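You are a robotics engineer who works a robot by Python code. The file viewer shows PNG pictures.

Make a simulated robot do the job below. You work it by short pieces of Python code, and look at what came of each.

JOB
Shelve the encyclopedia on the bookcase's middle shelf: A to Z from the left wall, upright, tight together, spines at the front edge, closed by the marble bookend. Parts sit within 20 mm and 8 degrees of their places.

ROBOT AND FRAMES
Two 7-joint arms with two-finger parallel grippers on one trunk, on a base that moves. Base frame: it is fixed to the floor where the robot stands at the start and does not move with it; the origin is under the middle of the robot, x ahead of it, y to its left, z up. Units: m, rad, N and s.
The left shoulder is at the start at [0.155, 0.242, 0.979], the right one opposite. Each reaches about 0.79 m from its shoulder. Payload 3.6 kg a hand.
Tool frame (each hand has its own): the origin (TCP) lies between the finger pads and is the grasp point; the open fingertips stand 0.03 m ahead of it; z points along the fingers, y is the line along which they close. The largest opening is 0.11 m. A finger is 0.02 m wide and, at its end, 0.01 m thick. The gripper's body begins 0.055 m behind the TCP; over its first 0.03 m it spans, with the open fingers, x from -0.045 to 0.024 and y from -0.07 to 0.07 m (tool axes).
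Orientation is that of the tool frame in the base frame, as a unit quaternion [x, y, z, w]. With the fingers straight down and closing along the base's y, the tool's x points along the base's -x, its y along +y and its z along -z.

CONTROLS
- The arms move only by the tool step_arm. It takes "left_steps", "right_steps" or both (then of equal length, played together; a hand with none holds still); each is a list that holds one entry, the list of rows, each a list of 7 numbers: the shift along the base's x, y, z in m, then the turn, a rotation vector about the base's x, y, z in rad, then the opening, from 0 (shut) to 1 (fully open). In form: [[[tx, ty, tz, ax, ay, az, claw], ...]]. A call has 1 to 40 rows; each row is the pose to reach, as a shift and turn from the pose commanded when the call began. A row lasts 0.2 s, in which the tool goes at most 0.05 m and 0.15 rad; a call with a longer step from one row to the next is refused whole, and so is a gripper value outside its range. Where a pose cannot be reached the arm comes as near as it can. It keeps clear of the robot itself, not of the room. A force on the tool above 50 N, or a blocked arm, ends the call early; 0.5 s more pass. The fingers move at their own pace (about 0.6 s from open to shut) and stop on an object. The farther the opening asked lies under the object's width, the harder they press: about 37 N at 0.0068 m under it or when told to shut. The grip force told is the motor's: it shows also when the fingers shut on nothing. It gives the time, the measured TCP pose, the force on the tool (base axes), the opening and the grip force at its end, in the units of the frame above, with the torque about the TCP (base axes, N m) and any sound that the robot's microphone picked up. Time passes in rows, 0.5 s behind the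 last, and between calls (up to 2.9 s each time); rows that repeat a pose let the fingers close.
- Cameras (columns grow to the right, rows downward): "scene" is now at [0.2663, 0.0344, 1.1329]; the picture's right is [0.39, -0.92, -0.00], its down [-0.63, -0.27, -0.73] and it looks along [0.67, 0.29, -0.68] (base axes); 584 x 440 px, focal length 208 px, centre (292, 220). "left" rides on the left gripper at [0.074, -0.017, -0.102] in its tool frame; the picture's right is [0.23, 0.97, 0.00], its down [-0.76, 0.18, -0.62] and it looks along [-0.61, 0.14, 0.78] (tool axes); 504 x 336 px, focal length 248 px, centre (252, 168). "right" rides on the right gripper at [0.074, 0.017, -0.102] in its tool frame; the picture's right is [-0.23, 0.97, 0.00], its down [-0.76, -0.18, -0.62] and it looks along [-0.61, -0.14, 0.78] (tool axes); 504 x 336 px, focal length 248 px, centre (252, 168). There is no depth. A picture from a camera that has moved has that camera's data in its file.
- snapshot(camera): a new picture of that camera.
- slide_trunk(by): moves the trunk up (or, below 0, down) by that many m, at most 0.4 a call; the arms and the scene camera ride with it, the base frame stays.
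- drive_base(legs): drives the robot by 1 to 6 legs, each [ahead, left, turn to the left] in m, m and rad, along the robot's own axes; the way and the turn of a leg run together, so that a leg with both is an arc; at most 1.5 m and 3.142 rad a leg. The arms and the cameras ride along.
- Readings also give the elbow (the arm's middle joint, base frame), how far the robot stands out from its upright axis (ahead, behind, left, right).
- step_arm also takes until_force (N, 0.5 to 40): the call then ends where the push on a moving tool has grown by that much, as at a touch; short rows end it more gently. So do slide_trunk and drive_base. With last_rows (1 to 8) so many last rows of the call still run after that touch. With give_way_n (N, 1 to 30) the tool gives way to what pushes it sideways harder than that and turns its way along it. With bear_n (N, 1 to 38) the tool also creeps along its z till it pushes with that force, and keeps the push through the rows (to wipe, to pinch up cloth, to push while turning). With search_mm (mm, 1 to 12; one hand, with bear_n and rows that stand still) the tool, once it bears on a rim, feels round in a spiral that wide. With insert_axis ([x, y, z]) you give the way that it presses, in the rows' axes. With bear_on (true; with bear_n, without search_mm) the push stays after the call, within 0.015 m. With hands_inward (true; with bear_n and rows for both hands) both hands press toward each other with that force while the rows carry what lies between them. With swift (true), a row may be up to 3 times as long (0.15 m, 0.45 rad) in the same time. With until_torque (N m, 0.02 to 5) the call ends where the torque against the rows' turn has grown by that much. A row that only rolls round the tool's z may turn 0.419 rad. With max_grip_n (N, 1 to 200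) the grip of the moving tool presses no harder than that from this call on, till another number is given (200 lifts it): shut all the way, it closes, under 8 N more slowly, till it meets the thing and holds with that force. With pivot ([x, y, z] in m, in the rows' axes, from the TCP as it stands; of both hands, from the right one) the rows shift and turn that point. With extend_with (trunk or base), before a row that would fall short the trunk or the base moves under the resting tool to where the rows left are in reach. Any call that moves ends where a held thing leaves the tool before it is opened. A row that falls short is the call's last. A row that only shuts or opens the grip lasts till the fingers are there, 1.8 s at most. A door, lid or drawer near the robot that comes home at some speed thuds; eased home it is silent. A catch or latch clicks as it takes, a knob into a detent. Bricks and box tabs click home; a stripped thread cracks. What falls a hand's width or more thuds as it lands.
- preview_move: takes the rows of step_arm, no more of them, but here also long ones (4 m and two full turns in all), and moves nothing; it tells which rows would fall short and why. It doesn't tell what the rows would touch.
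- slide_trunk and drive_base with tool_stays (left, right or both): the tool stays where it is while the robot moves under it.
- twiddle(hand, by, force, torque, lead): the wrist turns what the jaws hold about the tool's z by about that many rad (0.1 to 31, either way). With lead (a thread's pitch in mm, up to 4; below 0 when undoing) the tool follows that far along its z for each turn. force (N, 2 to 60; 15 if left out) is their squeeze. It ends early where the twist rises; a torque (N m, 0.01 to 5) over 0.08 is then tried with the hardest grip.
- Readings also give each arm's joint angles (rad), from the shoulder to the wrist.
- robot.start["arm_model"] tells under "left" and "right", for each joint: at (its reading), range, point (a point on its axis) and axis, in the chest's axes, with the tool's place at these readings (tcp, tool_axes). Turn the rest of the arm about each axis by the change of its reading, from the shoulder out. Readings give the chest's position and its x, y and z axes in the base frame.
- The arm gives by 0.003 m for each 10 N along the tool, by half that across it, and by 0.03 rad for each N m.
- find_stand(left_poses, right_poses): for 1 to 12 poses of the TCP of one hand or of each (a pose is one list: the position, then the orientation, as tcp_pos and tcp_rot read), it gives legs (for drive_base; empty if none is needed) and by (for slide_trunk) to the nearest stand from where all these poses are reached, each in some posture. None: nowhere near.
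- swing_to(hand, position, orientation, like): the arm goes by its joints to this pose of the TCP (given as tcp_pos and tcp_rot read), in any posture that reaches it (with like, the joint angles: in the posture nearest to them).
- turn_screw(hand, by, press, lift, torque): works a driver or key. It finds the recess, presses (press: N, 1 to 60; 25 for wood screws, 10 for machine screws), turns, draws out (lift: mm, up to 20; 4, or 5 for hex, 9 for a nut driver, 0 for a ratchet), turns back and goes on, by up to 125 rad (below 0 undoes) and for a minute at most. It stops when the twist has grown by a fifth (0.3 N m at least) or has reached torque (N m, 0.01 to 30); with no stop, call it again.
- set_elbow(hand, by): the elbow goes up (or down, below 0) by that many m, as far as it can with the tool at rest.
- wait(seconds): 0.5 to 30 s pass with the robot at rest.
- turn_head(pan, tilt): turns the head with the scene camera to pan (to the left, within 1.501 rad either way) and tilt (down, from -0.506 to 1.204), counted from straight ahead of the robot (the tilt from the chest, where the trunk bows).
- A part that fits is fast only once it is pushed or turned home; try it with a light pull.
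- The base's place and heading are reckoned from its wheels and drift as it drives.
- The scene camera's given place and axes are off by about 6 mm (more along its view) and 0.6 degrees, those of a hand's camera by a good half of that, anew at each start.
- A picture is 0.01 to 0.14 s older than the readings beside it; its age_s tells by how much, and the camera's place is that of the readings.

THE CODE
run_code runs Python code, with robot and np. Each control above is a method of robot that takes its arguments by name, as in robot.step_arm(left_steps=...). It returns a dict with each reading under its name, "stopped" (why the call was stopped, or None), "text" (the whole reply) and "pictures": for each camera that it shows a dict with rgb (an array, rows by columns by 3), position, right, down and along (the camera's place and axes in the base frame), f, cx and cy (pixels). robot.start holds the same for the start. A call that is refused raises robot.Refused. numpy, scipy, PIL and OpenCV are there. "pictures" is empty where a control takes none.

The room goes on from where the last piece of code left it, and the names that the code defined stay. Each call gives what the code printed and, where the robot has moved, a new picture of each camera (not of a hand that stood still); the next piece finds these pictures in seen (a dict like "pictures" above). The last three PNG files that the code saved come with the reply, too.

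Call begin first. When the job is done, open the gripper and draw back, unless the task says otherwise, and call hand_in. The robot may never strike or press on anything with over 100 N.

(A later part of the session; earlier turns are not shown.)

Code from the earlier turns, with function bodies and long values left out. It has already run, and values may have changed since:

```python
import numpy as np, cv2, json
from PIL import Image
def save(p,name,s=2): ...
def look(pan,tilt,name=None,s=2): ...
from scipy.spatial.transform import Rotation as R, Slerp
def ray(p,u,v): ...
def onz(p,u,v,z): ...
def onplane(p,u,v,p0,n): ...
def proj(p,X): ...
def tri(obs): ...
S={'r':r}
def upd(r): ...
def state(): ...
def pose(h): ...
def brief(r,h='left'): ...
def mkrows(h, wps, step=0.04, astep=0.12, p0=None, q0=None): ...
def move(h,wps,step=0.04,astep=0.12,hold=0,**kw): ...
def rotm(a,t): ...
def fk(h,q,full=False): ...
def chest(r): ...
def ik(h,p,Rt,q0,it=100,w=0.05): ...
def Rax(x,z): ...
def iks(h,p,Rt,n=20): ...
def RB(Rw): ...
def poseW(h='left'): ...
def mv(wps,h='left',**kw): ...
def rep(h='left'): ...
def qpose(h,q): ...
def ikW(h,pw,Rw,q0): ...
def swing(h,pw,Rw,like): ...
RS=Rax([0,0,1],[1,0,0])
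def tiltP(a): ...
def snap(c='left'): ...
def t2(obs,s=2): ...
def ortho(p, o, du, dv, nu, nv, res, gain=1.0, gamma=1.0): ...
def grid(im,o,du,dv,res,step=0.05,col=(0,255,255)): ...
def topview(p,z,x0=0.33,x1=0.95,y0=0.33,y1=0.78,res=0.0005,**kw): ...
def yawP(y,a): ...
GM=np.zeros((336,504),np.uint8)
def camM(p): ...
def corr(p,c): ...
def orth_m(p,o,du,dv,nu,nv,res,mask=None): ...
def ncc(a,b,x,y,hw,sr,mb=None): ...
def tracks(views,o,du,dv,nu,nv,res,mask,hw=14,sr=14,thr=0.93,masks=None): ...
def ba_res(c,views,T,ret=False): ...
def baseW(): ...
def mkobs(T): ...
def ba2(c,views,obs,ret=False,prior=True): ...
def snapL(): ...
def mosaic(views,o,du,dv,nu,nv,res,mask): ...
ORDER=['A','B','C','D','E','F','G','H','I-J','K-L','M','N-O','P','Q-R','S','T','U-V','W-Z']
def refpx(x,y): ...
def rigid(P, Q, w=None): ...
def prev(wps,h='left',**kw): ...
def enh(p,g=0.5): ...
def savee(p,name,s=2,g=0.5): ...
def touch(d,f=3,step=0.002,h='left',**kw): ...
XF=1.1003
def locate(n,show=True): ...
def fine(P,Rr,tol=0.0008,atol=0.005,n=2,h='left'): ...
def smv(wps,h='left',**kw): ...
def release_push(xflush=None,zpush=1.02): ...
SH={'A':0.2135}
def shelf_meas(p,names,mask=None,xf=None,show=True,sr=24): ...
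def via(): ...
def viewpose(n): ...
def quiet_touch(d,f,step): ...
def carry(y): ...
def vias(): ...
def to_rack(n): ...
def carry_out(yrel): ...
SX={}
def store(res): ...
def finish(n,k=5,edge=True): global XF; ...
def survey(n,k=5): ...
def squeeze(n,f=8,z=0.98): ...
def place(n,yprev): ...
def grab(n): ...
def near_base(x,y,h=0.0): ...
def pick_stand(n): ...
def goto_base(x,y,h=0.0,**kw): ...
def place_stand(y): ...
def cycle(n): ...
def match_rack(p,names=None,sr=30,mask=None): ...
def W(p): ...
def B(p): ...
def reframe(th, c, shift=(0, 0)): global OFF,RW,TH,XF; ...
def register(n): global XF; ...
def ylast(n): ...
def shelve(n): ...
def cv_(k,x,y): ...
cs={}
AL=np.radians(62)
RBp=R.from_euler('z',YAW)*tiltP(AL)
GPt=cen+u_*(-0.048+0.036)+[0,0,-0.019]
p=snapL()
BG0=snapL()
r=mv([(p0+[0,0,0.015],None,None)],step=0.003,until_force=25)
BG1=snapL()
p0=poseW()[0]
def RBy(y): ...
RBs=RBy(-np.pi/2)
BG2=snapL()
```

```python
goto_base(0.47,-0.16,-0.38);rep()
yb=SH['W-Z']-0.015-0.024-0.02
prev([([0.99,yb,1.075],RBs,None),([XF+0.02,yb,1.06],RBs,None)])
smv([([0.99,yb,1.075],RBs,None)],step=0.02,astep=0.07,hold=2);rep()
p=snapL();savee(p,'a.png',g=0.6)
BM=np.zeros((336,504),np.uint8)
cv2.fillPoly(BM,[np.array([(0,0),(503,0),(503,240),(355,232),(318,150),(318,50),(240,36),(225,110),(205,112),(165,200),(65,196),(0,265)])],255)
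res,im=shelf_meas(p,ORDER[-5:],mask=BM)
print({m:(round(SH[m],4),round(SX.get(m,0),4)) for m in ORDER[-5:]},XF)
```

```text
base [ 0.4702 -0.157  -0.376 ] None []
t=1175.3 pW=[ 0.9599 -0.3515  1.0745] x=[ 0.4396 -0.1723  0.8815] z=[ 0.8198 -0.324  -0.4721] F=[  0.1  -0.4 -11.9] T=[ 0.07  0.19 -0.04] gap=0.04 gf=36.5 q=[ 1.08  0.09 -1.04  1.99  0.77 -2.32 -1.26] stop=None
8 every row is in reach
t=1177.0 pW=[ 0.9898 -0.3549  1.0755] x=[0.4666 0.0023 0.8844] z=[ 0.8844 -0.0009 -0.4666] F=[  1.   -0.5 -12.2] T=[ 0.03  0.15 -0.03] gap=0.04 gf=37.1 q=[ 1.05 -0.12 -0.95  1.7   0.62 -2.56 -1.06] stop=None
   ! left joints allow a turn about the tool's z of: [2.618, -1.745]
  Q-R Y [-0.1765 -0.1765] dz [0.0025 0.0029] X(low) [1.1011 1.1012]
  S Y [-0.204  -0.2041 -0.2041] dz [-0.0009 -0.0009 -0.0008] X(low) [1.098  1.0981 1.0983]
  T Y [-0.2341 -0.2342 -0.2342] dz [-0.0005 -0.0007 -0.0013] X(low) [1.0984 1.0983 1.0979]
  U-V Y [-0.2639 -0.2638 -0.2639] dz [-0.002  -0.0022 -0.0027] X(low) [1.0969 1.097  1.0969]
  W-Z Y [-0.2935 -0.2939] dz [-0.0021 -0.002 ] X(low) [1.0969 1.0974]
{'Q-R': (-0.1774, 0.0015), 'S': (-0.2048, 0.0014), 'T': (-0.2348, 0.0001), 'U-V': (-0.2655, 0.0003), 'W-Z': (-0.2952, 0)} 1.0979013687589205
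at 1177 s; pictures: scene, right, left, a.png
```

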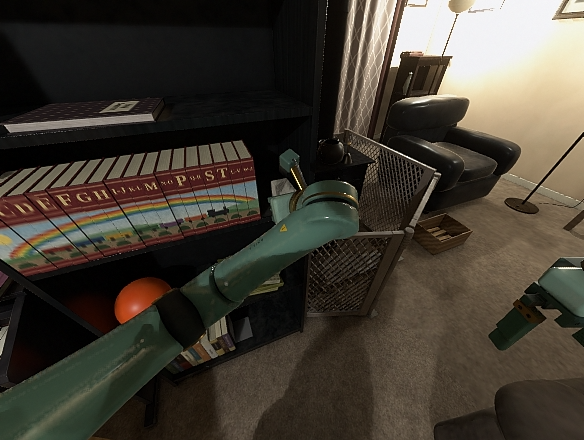

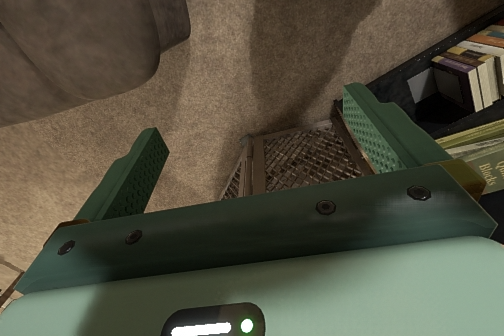

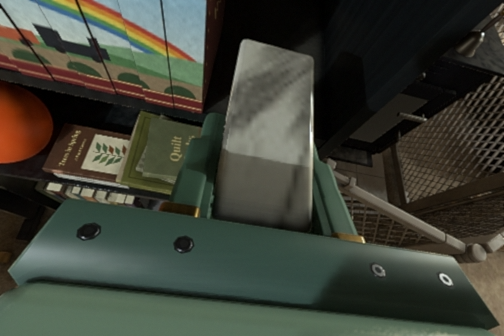

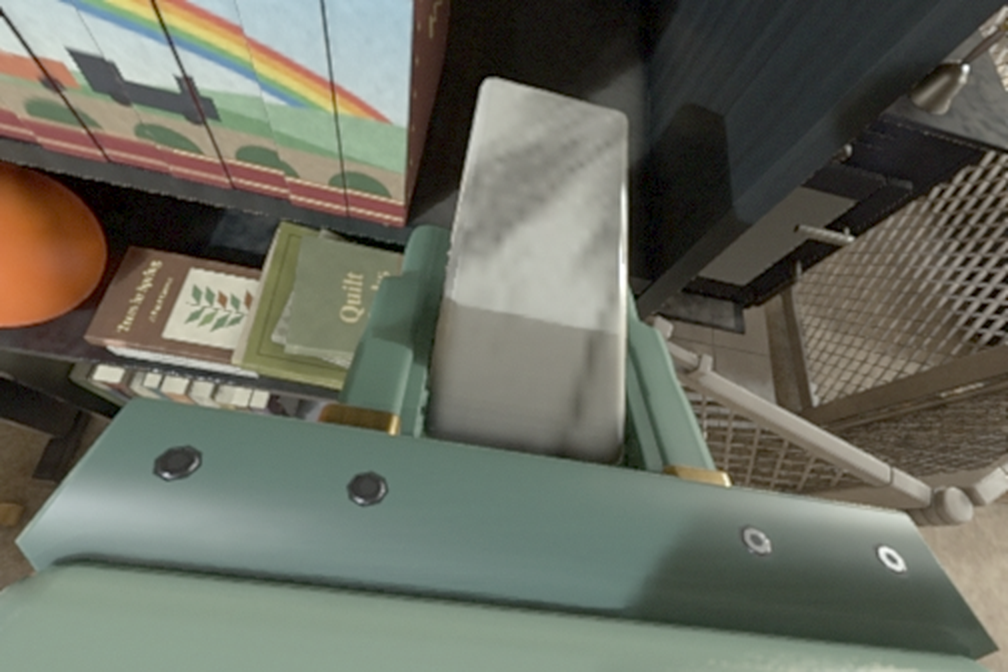

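```python
SH['W-Z']=-0.294
r=quiet_touch(np.array([XF+0.021,-0.354,1.066])-poseW()[0],4,0.004);assert not r['stopped']
fine(np.array([XF+0.021,-0.354,1.063]),RBs,n=1);rep()
r=quiet_touch([0,0,-0.022],10,0.0008);state();rep()
savee(snapL(),'a.png',g=0.6);savee(snap('scene'),'b.png',g=0.6)
```

```text
touch [ 0.129  0.001 -0.01 ] -> [ 1.119  -0.3537  1.0649] F [ -0.1   0.1 -12.8] T [0.01 0.16 0.  ] free []
t=1185.5 pW=[ 1.1187 -0.355   1.0645] x=[0.4687 0.0003 0.8833] z=[ 0.8833  0.007  -0.4687] F=[  0.5  -0.7 -12.2] T=[-0.03  0.19 -0.01] gap=0.04 gf=37.4 q=[ 1.33  0.03 -1.08  1.29  0.62 -1.98 -1.24] stop=None
   ! left joints allow a turn about the tool's z of: [2.094, -4.887]
   touch [ 0.     0.    -0.022] -> [ 1.1187 -0.3536  1.0518] F [ 2.2 -0.4 -8.4] T [-0.08  0.1   0.04] stopped []
t=1190.5 pW=[ 1.1188 -0.3538  1.0518] x=[ 0.4678 -0.0001  0.8838] z=[ 0.8838  0.0067 -0.4678] F=[ 0.8  0.3 -7.7] T=[-0.04  0.13  0.03] gap=0.04 gf=36.7 q=[ 1.31  0.04 -1.1   1.29  0.6  -1.96 -1.24] stop=None
at 1191 s; pictures: scene, left, a.png, b.png
```

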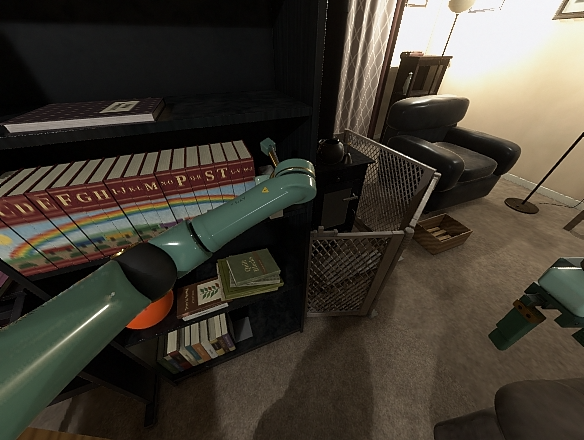

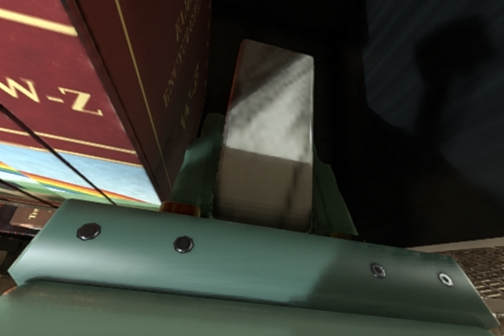

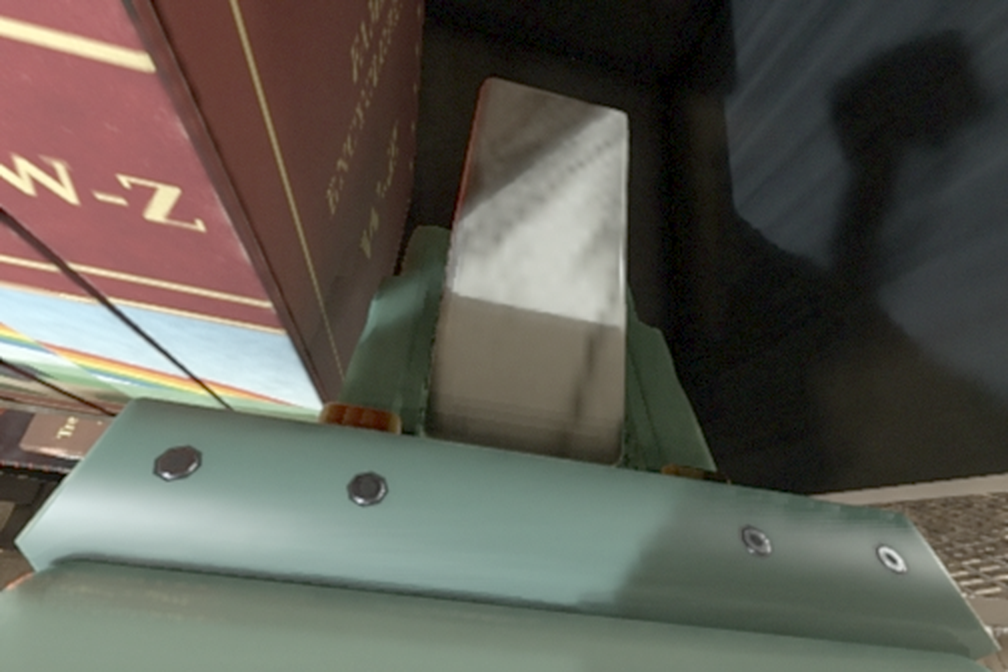

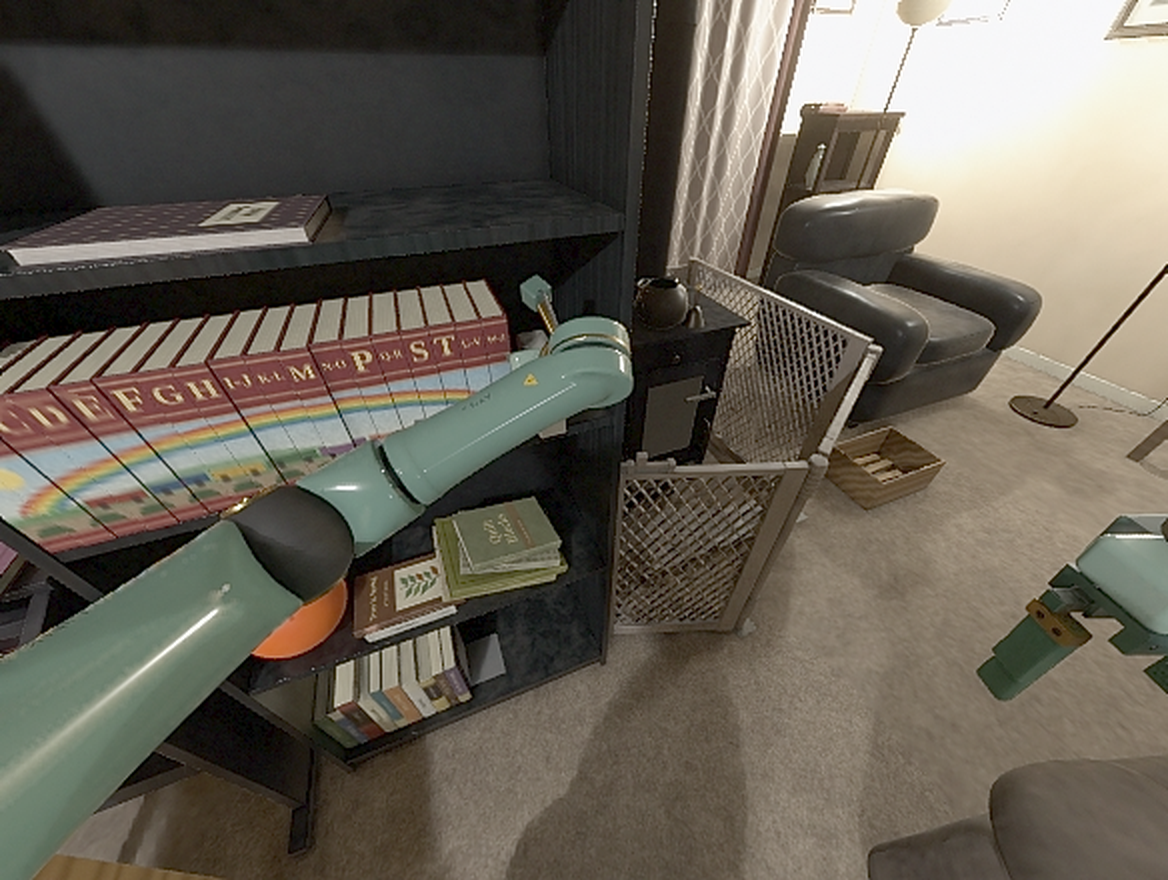

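```python
r=quiet_touch([0,0,-0.004],6,0.0005)
mv([(None,None,0.050/0.11)],hold=2);rep()
p0=poseW()[0]
r=quiet_touch([-0.095,0,0.0],5,0.005);assert not r['stopped']
smv([([XF-0.12,-0.335,1.07],RS,1.0)],step=0.02,astep=0.08,hold=3);rep()
E1=snapL();savee(E1,'a.png',g=0.7)
def front(p,x,y0=0.27,y1=-0.48,res=0.0006,**kw):
    o=[x,y0,1.19];im=ortho(p,o,[0,-1,0],[0,0,-1],int((y0-y1)/res),int(0.29/res),res,**kw);return grid(im,o,[0,-1,0],[0,0,-1],res)
Image.fromarray(front(E1,XF-0.013,-0.2,-0.48,0.0003,gamma=0.7)).save('b.png')
```

```text
touch [ 0.     0.    -0.004] -> [ 1.1186 -0.3536  1.0518] F [ 1.7  0.3 -6.8] T [-0.06  0.16  0.04] stopped []
t=1194.7 pW=[ 1.119  -0.353   1.0514] x=[0.4671 0.0019 0.8842] z=[ 0.8842  0.0034 -0.4671] F=[ 0.5 -0.7  1. ] T=[-0.01  0.02  0.03] gap=0.0499 gf=0.1 q=[ 1.31  0.04 -1.1   1.29  0.6  -1.95 -1.24] stop=None
   ! left joints allow a turn about the tool's z of: [2.094, -4.887]
   touch [-0.095  0.     0.   ] -> [ 1.0253 -0.3553  1.0524] F [ 0.4 -0.   1.3] T [ 0.   -0.    0.02] free []
t=1201.0 pW=[ 0.9777 -0.3334  1.0695] x=[ 0.001  -0.0041  1.    ] z=[ 1.     -0.0025 -0.001 ] F=[0.3 0.9 0.3] T=[-0.    0.01 -0.02] gap=0.1101 gf=0.0 q=[ 1.09  0.07 -1.33  1.77  0.24 -2.44 -0.92] stop=None
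   ! left joints allow a turn about the tool's z of: [2.618, -3.491]
at 1201 s; pictures: scene, left, a.png, b.png
```

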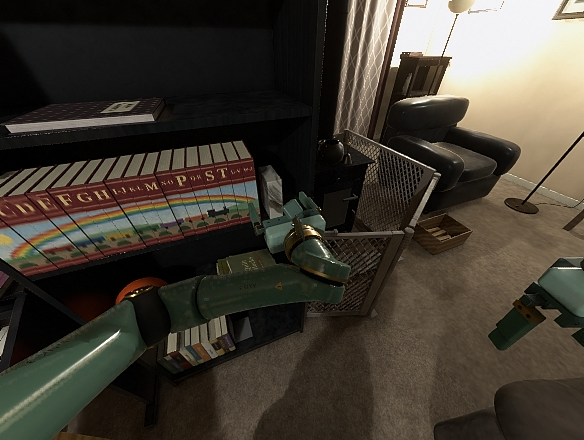

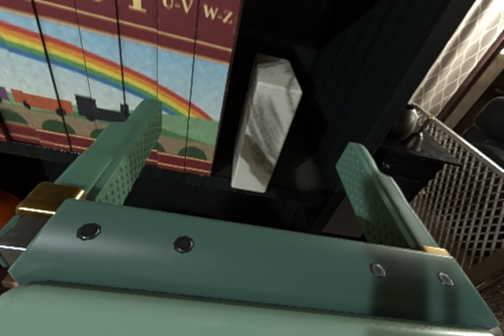

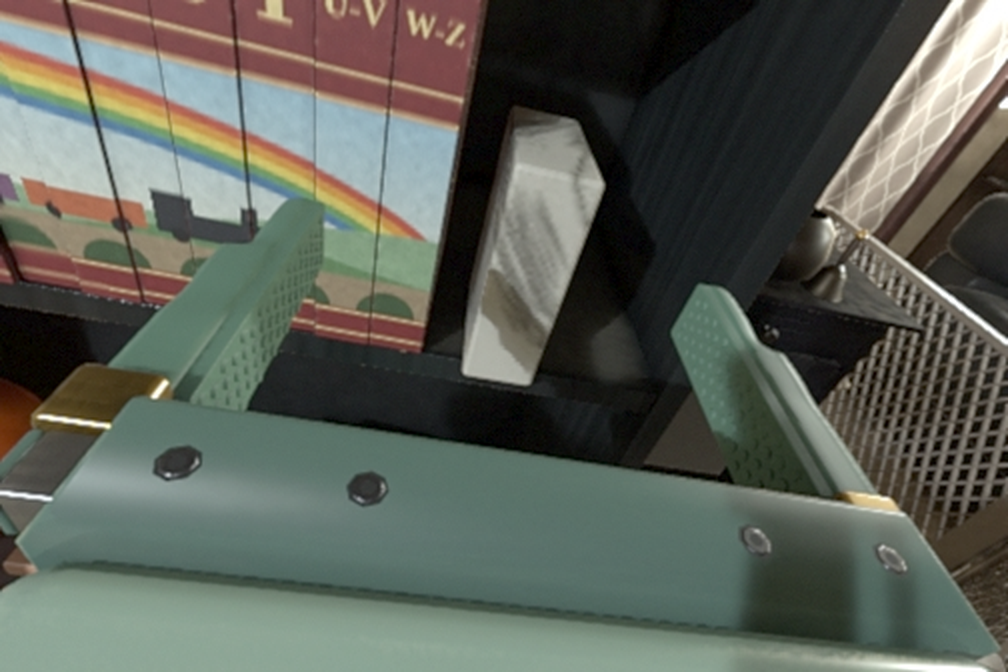

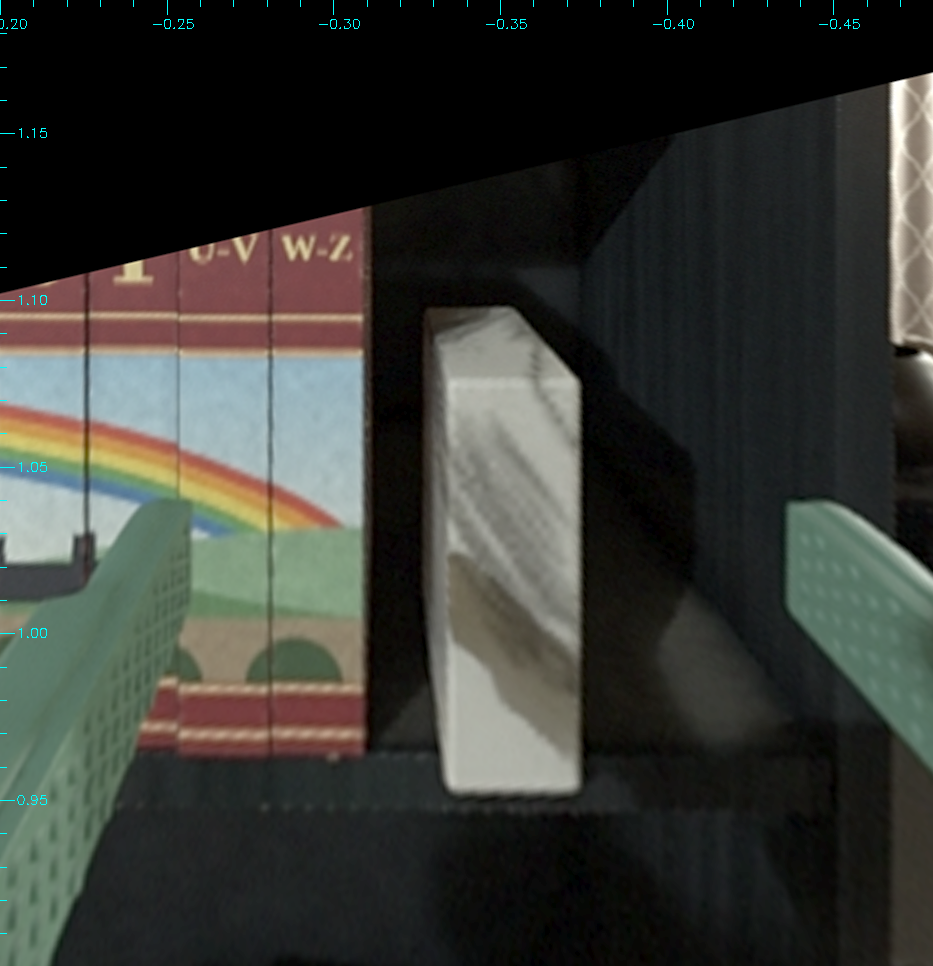

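```python
yq=-0.374-0.0145-0.007;zq=0.973
prev([([XF-0.07,yq,zq+0.01],RS,0.0),([XF+0.034,yq,zq],RS,0.0),([XF+0.034,yq+0.035,zq],RS,0.0)])
smv([([XF-0.07,yq,zq+0.01],RS,0.0)],step=0.02,hold=3);fine(np.array([XF-0.06,yq,zq]),RS,n=2);rep()
r=quiet_touch(np.array([XF+0.034,yq,zq])-poseW()[0],4,0.004);assert not r['stopped']
r=quiet_touch([0,0.039,0],14,0.001);rep()
p=poseW()[0]
mv([(p+[0,-0.008,0],None,None)],hold=1)
mv([([XF-0.07,p[1]-0.008,zq],None,None)],step=0.015)
smv([([XF-0.12,-0.33,1.07],RS,1.0)],step=0.025,hold=3)
E2=snapL();savee(E2,'a.png',g=0.7)
Image.fromarray(front(E2,XF-0.013,-0.2,-0.48,0.0003,gamma=0.7)).save('b.png')
```

```text
7 every row is in reach
t=1204.4 pW=[ 1.0374 -0.3986  0.9733] x=[-0.0014 -0.0003  1.    ] z=[ 1.     -0.0008  0.0014] F=[0.1 0.7 0. ] T=[ 0.02  0.02 -0.03] gap=0.0001 gf=29.1 q=[ 1.16 -0.11 -1.52  1.14  0.13 -2.02 -0.77] stop=None
   ! left joints allow a turn about the tool's z of: [2.793, -4.189]
   touch [ 0.095  0.003 -0.   ] -> [ 1.1342 -0.3957  0.9746] F [ 0.5 -0.3 -1.1] T [ 0.01 -0.02 -0.02] free []
   touch [0.    0.039 0.   ] -> [ 1.1326 -0.364   0.9741] F [ -0.  -13.1   2.5] T [ 0.05 -0.    0.05] free []
t=1217.7 pW=[ 1.1326 -0.364   0.9741] x=[-0.0058  0.0001  1.    ] z=[ 1.     -0.0053  0.0058] F=[ -0.  -13.1   2.5] T=[ 0.05 -0.    0.05] gap=0.0001 gf=29.1 q=[ 1.3   0.   -1.62  1.    0.16 -1.73 -0.77] stop=None
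   ! left joints allow a turn about the tool's z of: [2.618, -4.363]
at 1222 s; pictures: scene, left, a.png, b.png
```

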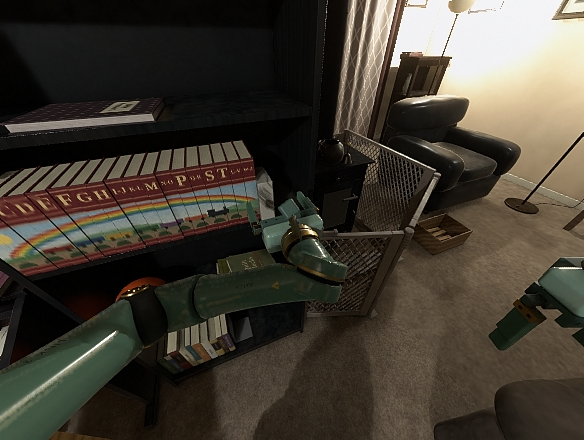

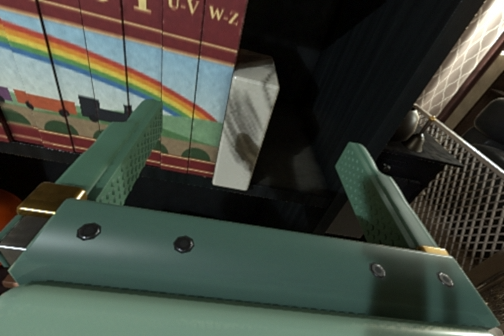

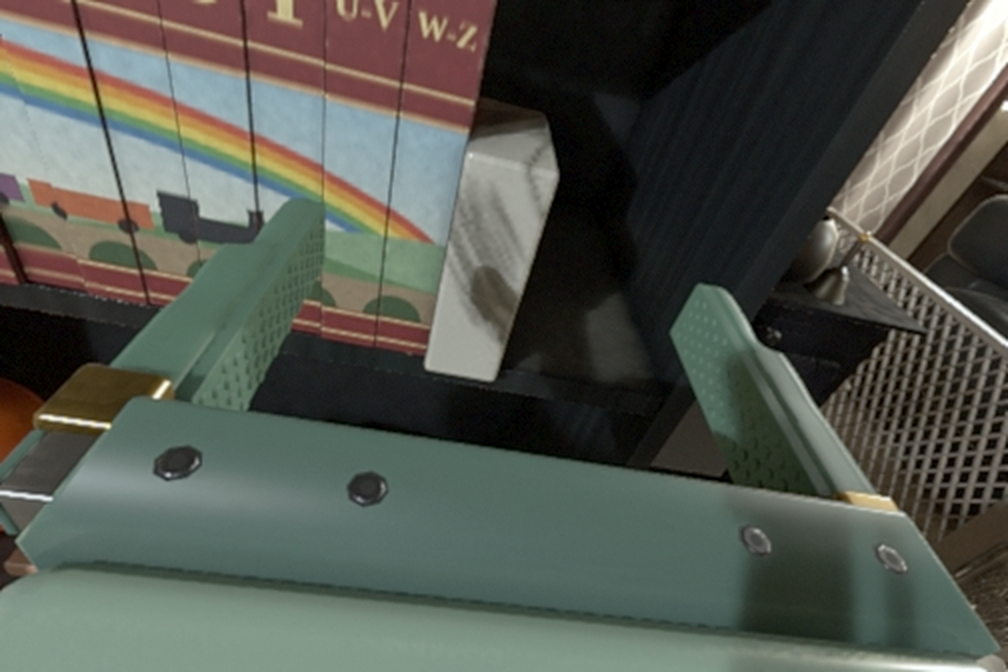

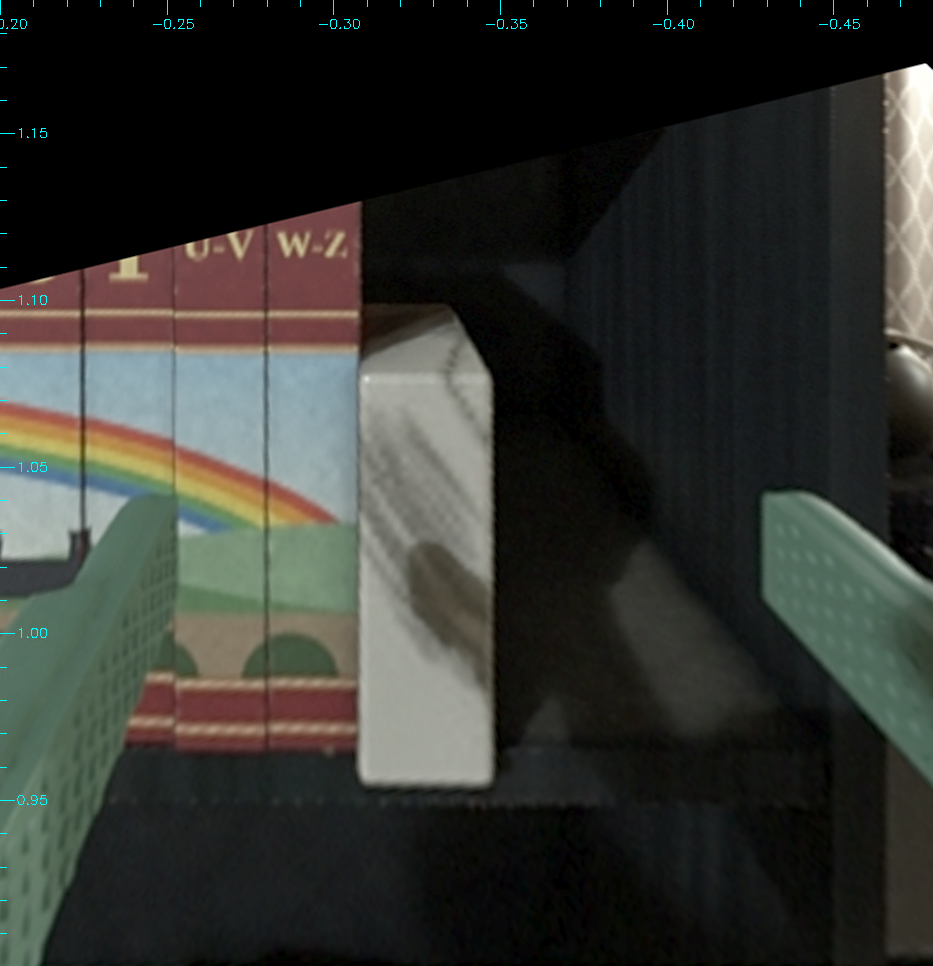

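```python
smv([([XF-0.065,-0.329,0.99],RS,0.0)],step=0.02,hold=3);fine(np.array([XF-0.056,-0.329,0.988]),RS,n=2)
r=quiet_touch(np.array([XF+0.005-0.03,-0.329,0.988])-poseW()[0],16,0.0015)
p=poseW()[0]
mv([(p+[-0.035,0,0],None,None)],step=0.02)
yq=-0.349-0.0145-0.008;zq=0.978
smv([([XF-0.06,yq,zq],RS,0.0)],step=0.02,hold=2);fine(np.array([XF-0.055,yq,zq]),RS,n=1)
r=quiet_touch(np.array([XF+0.042,yq,zq])-poseW()[0],4,0.004);assert not r['stopped']
r=quiet_touch([0,0.022,0],16,0.001)
p=poseW()[0]
mv([(p+[0,-0.010,0],None,None)],hold=1)
mv([([XF-0.07,p[1]-0.010,zq],None,None)],step=0.015)
smv([([XF-0.12,-0.32,1.09],RS,1.0)],step=0.025,hold=3)
E3=snapL();savee(E3,'a.png',g=0.7)
Image.fromarray(front(E3,XF,-0.2,-0.48,0.0003,gamma=0.7)).save('b.png')
res,im=shelf_meas(E3,ORDER[-4:])
```

```text
touch [0.03  0.002 0.003] -> [ 1.0697 -0.33    0.987 ] F [-6.4 -1.9 -1.3] T [ 0.02 -0.01 -0.13] free []
   touch [0.096 0.001 0.001] -> [ 1.1413 -0.3706  0.9793] F [-0.3  0.6  0.1] T [0.02 0.01 0.  ] free []
   touch [0.    0.022 0.   ] -> [ 1.1409 -0.3622  0.9793] F [ 1.7 -6.6 -0.2] T [-0.01 -0.03 -0.04] stopped []
  S Y [-0.2028] dz [0.0003] X(low) []
  T Y [-0.2336 -0.2333] dz [0.0006 0.0006] X(low) []
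  U-V Y [-0.2633 -0.2627 -0.2636 -0.2641 -0.2639 -0.264 ] dz [ 0.0002 -0.0002 -0.     -0.0003 -0.0005 -0.0009] X(low) [1.0985 1.0982 1.0979]
  W-Z Y [-0.2935 -0.2938 -0.294  -0.2934 -0.2939] dz [ 0.0004  0.0003 -0.0002 -0.0006 -0.0005] X(low) [1.0979 1.0983]
at 1246 s; pictures: scene, left, a.png, b.png
```

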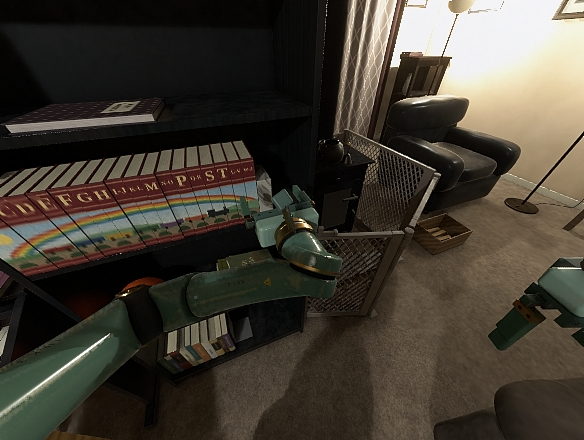

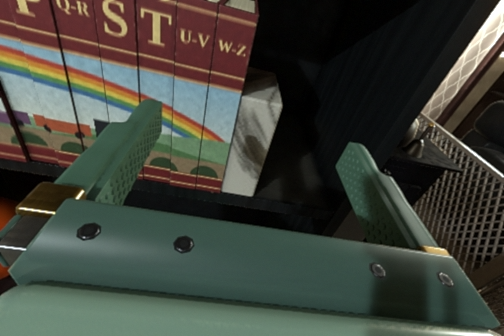

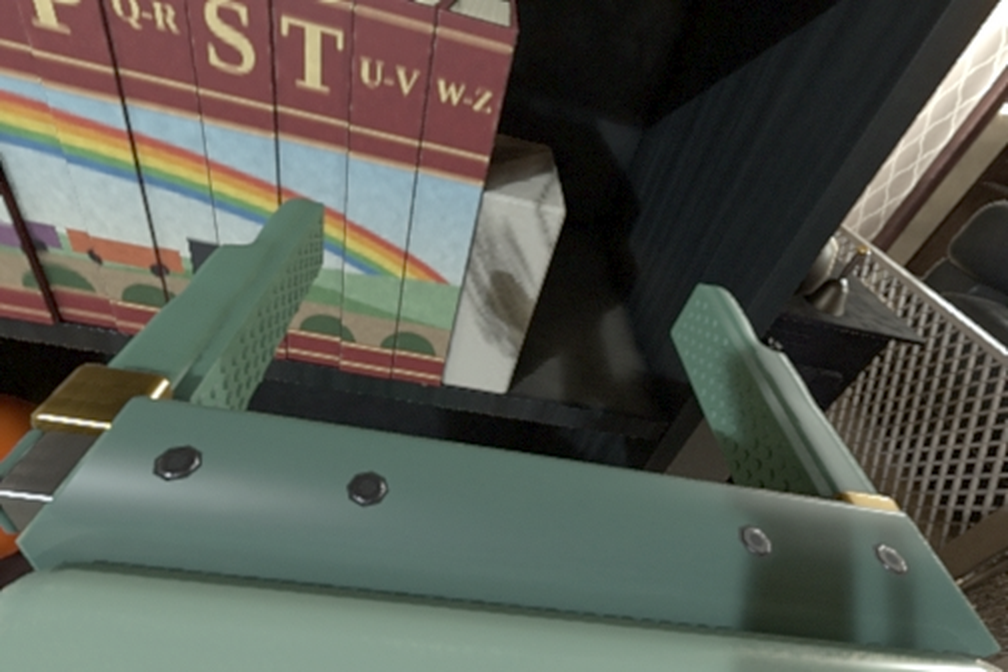

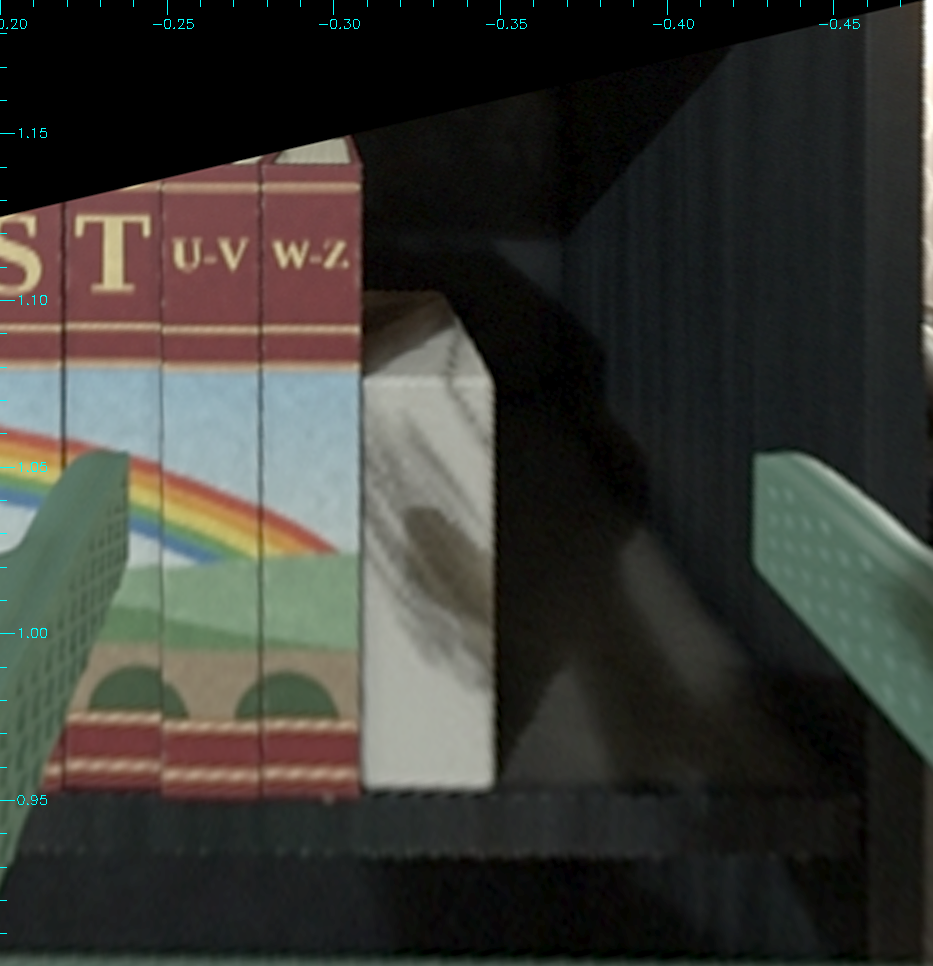

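```python
smv([([XF-0.06,-0.329,0.99],RS,0.0)],step=0.02,hold=3);fine(np.array([XF-0.045,-0.329,0.988]),RS,n=2)
r=quiet_touch(np.array([XF+0.0105-0.03,-0.329,0.988])-poseW()[0],16,0.0015)
p=poseW()[0]
mv([(p+[-0.04,0,0],None,None)],step=0.02)
smv([([XF-0.06,yq,zq],RS,0.0)],step=0.02,hold=2);fine(np.array([XF-0.055,yq,zq]),RS,n=1)
r=quiet_touch(np.array([XF+0.044,yq,zq])-poseW()[0],4,0.004);assert not r['stopped']
r=quiet_touch([0,0.022,0],14,0.001)
p=poseW()[0]
mv([(p+[0,-0.010,0],None,None)],hold=1)
mv([([XF-0.07,p[1]-0.010,zq],None,None)],step=0.015)
smv([([XF-0.12,-0.33,1.10],RS,1.0)],step=0.025,hold=3)
E4=snapL();savee(E4,'a.png',g=0.7)
o=[XF-0.02,-0.27,1.076];im=ortho(E4,o,[0,-1,0],[1,0,0],400,600,0.00025,gamma=0.6)
Image.fromarray(np.hstack([front(E4,XF,-0.2,-0.48,0.0003,gamma=0.7)[:900],cv2.copyMakeBorder(grid(im,o,[0,-1,0],[1,0,0],0.00025),0,300,0,0,0)])).save('b.png')
```

```text
touch [0.027 0.    0.002] -> [ 1.0761 -0.3283  0.9916] F [-5.6  0.5  1.8] T [-0.02  0.03  0.01] free []
   touch [ 0.1    0.002 -0.   ] -> [ 1.1437 -0.3692  0.978 ] F [-0.2  0.5  0.2] T [-0.01  0.02  0.02] free []
   touch [0.    0.022 0.   ] -> [ 1.141  -0.3623  0.9783] F [ 1.4 -4.5  0.5] T [-0.02 -0.01 -0.03] stopped []
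at 1270 s; pictures: scene, left, a.png, b.png
```

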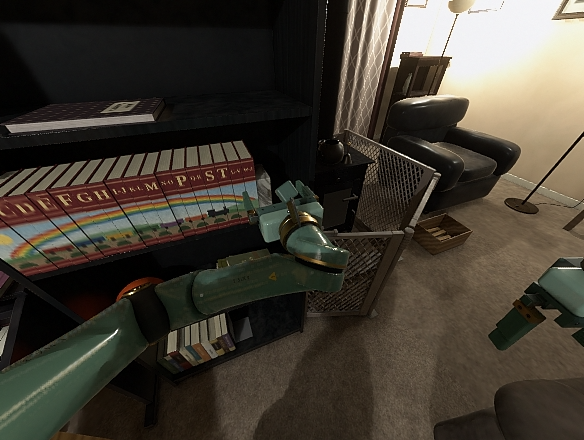

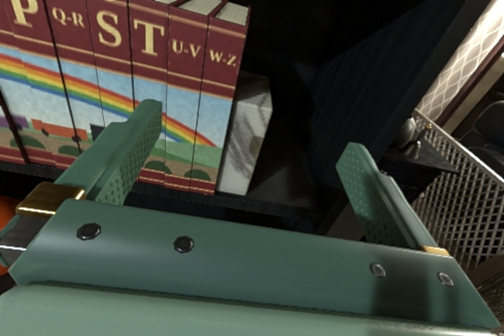

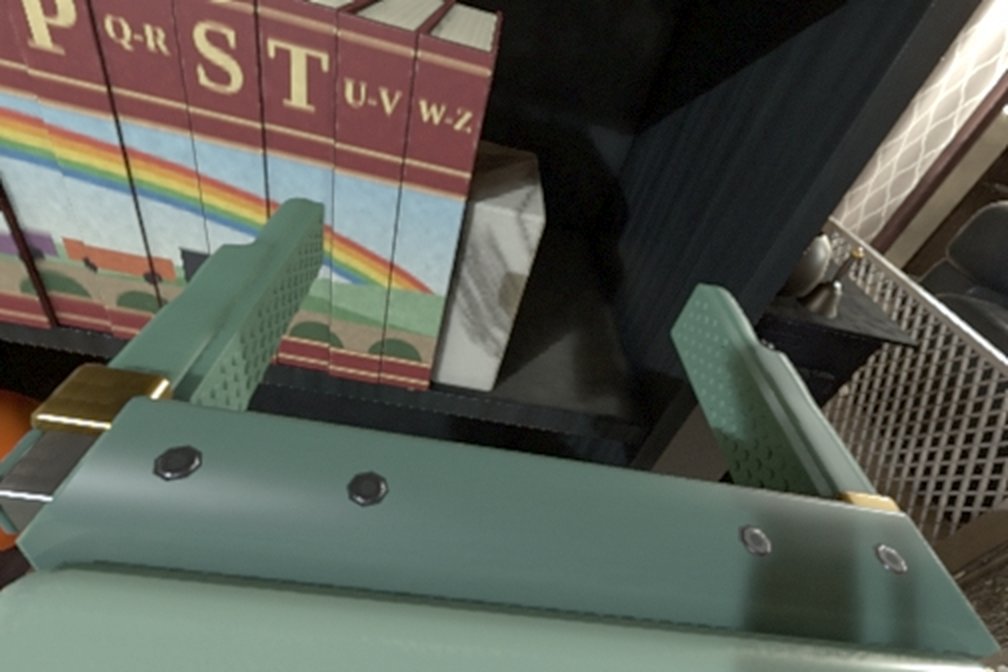

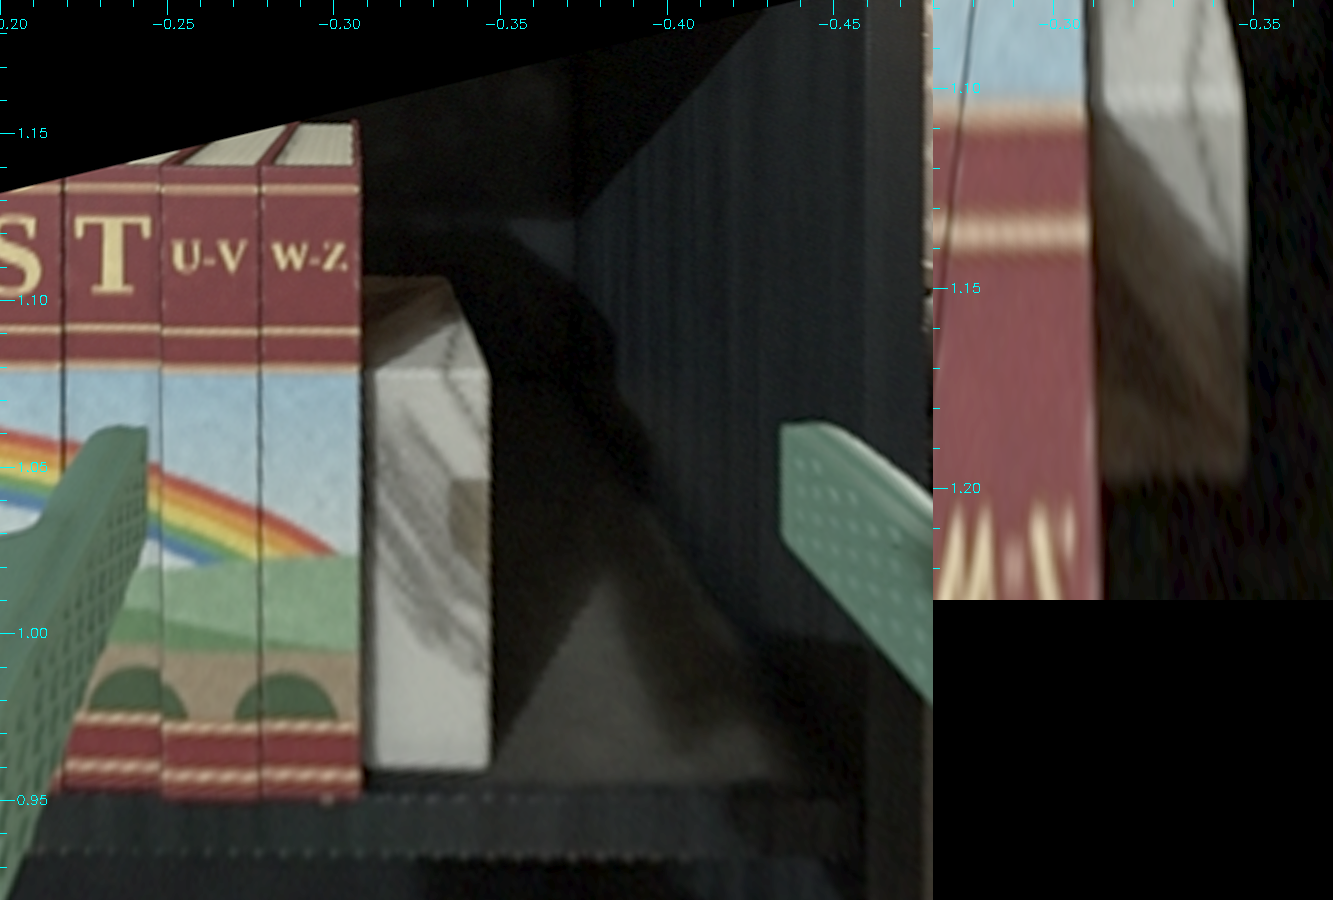

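```python
smv([([XF-0.16,-0.30,1.10],RS,1.0)],step=0.025,hold=1)
goto_base(0.39,-0.06,-0.05)
FV=[]
for y in (-0.17,-0.08,0.01,0.10,0.19):
    try: smv([([XF-0.145,y,1.11],RS,1.0)],step=0.03,hold=2)
    except RuntimeError as e: print(y,e);continue
    state();FV.append(snapL())
for i,m in enumerate(ORDER): SH[m]=0.215-0.03*i
acc={m:[] for m in ORDER}
for p in FV:
    res,im=shelf_meas(p,ORDER,show=False)
    for m,a in res.items():
        if len(a)>=3:
            lo=a[a[:,0]<0.02]
            acc[m].append((np.median(a[:,1]),np.median(lo[:,3])-XF if len(lo) else np.nan,np.polyfit(a[:,0],a[:,1],1)[0]))
y0=np.median(np.array(acc['A'])[:,0])
for i,m in enumerate(ORDER):
    if acc[m]:
        a=np.nanmedian(np.array(acc[m]),0);print(m,len(acc[m]),'off along row mm',round((a[0]-(y0-0.03*i))*1000,1),'depth mm',round(a[1]*1000,1),'lean deg',round(np.degrees(a[2]),1))
o=[XF+0.001,0.27,1.19];res_=0.0005
M=mosaic(FV,o,[0,-1,0],[0,0,-1],1480,580,res_,GM)
Image.fromarray(grid((255*(M/255.)**0.7).astype(np.uint8),o,[0,-1,0],[0,0,-1],res_)).save('a.png')
```

```text
base [ 0.3919 -0.063  -0.042 ] None []
A 2 off along row mm 0.0 depth mm 2.5 lean deg 0.1
B 2 off along row mm -0.0 depth mm 1.5 lean deg 0.1
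C 4 off along row mm -0.1 depth mm 3.3 lean deg -0.2
D 3 off along row mm 0.7 depth mm 0.2 lean deg 0.4
E 3 off along row mm 1.4 depth mm 4.3 lean deg 0.1
F 5 off along row mm 0.7 depth mm 4.7 lean deg 0.2
G 3 off along row mm 1.4 depth mm 1.4 lean deg 0.2
H 3 off along row mm 0.2 depth mm 0.1 lean deg 0.4
I-J 2 off along row mm 1.1 depth mm 3.3 lean deg 0.1
K-L 3 off along row mm 3.3 depth mm -0.7 lean deg -0.4
M 3 off along row mm 0.2 depth mm -0.9 lean deg 0.2
N-O 3 off along row mm 1.0 depth mm 6.9 lean deg 0.2
P 4 off along row mm 2.4 depth mm 0.3 lean deg -0.3
Q-R 3 off along row mm 0.5 depth mm 5.0 lean deg -0.1
S 3 off along row mm 1.8 depth mm 0.9 lean deg 0.1
T 3 off along row mm 2.3 depth mm 0.5 lean deg -0.1
U-V 2 off along row mm -0.2 depth mm 0.6 lean deg 0.4
W-Z 2 off along row mm -0.0 depth mm -0.2 lean deg -0.2
at 1283 s; pictures: scene, right, left, a.png
```

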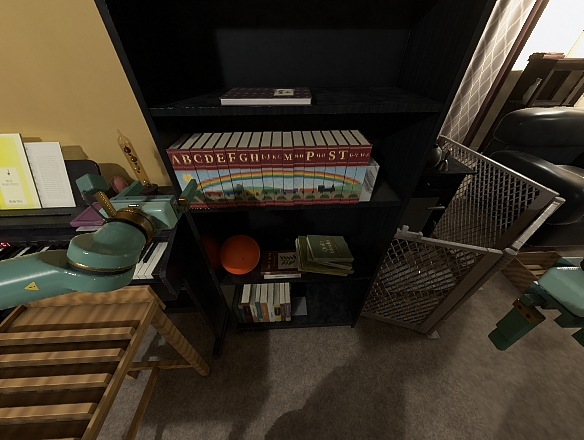

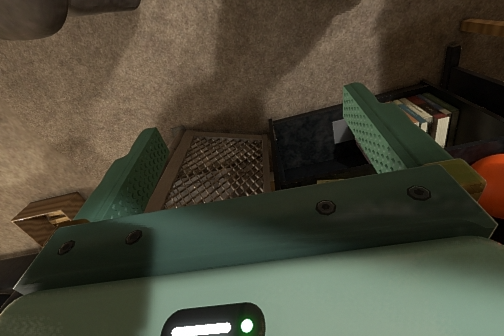

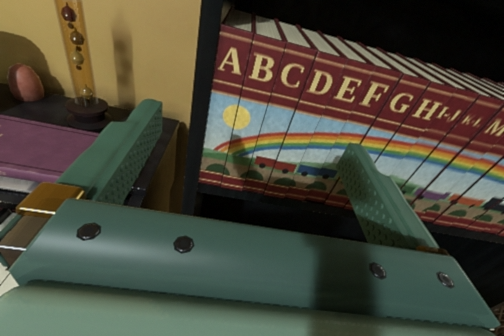

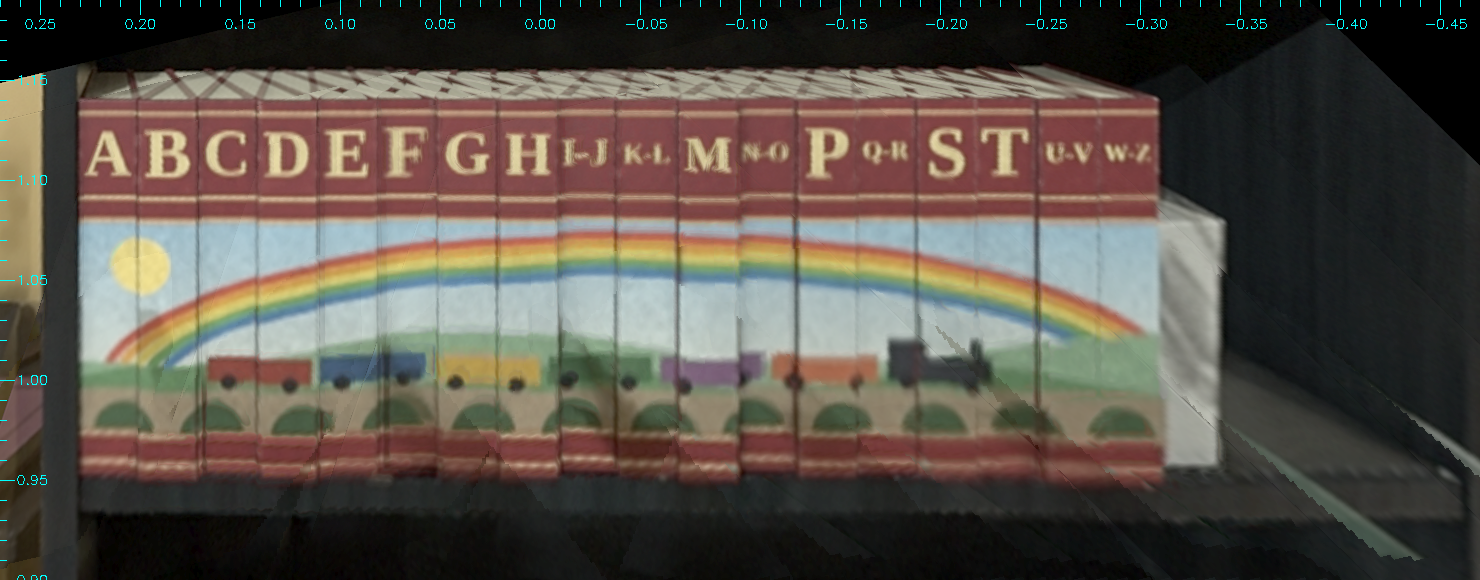

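```python
goto_base(0.27,-0.05,0.0)
r=upd(robot.wait(seconds=3));rep();rep('right')
Pf=look(0.05,0.5,'a.png')
```

```text
base [ 0.2737 -0.0448 -0.009 ] None []
t=1287.8 pW=[0.8272 0.2273 1.1071] x=[-0.0045  0.0003  1.    ] z=[0.9991 0.041  0.0044] F=[-0.9 -0.  -0.8] T=[0.01 0.   0.  ] gap=0.1097 gf=0.0 q=[ 1.36  1.16 -1.47  2.29  0.1  -1.4  -1.09] stop=None
t=1287.8 pW=[ 0.5563 -0.3969  1.0506] x=[-0.9965  0.0059  0.0838] z=[-0.0838 -0.0015 -0.9965] F=[ 0.6 -0.3  0.1] T=[0.   0.02 0.  ] gap=0.1098 gf=0.2 q=[ 2.25  1.57 -1.87  2.46 -2.1   2.2  -3.  ] stop=None
{'position': array([ 0.3761, -0.2504,  1.3684]), 'right': array([-0.4149, -0.9099, -0.0001]), 'down': array([-0.4347,  0.1983, -0.8785]), 'along': array([ 0.7993, -0.3645, -0.4778]), 'f': np.float64(207.5), 'cx': np.float64(292.0), 'cy': np.float64(220.0), 'age_s': np.float64(0.043), 'rgb': (440, 584, 3)}
at 1289 s; pictures: scene, right, left, a.png
```

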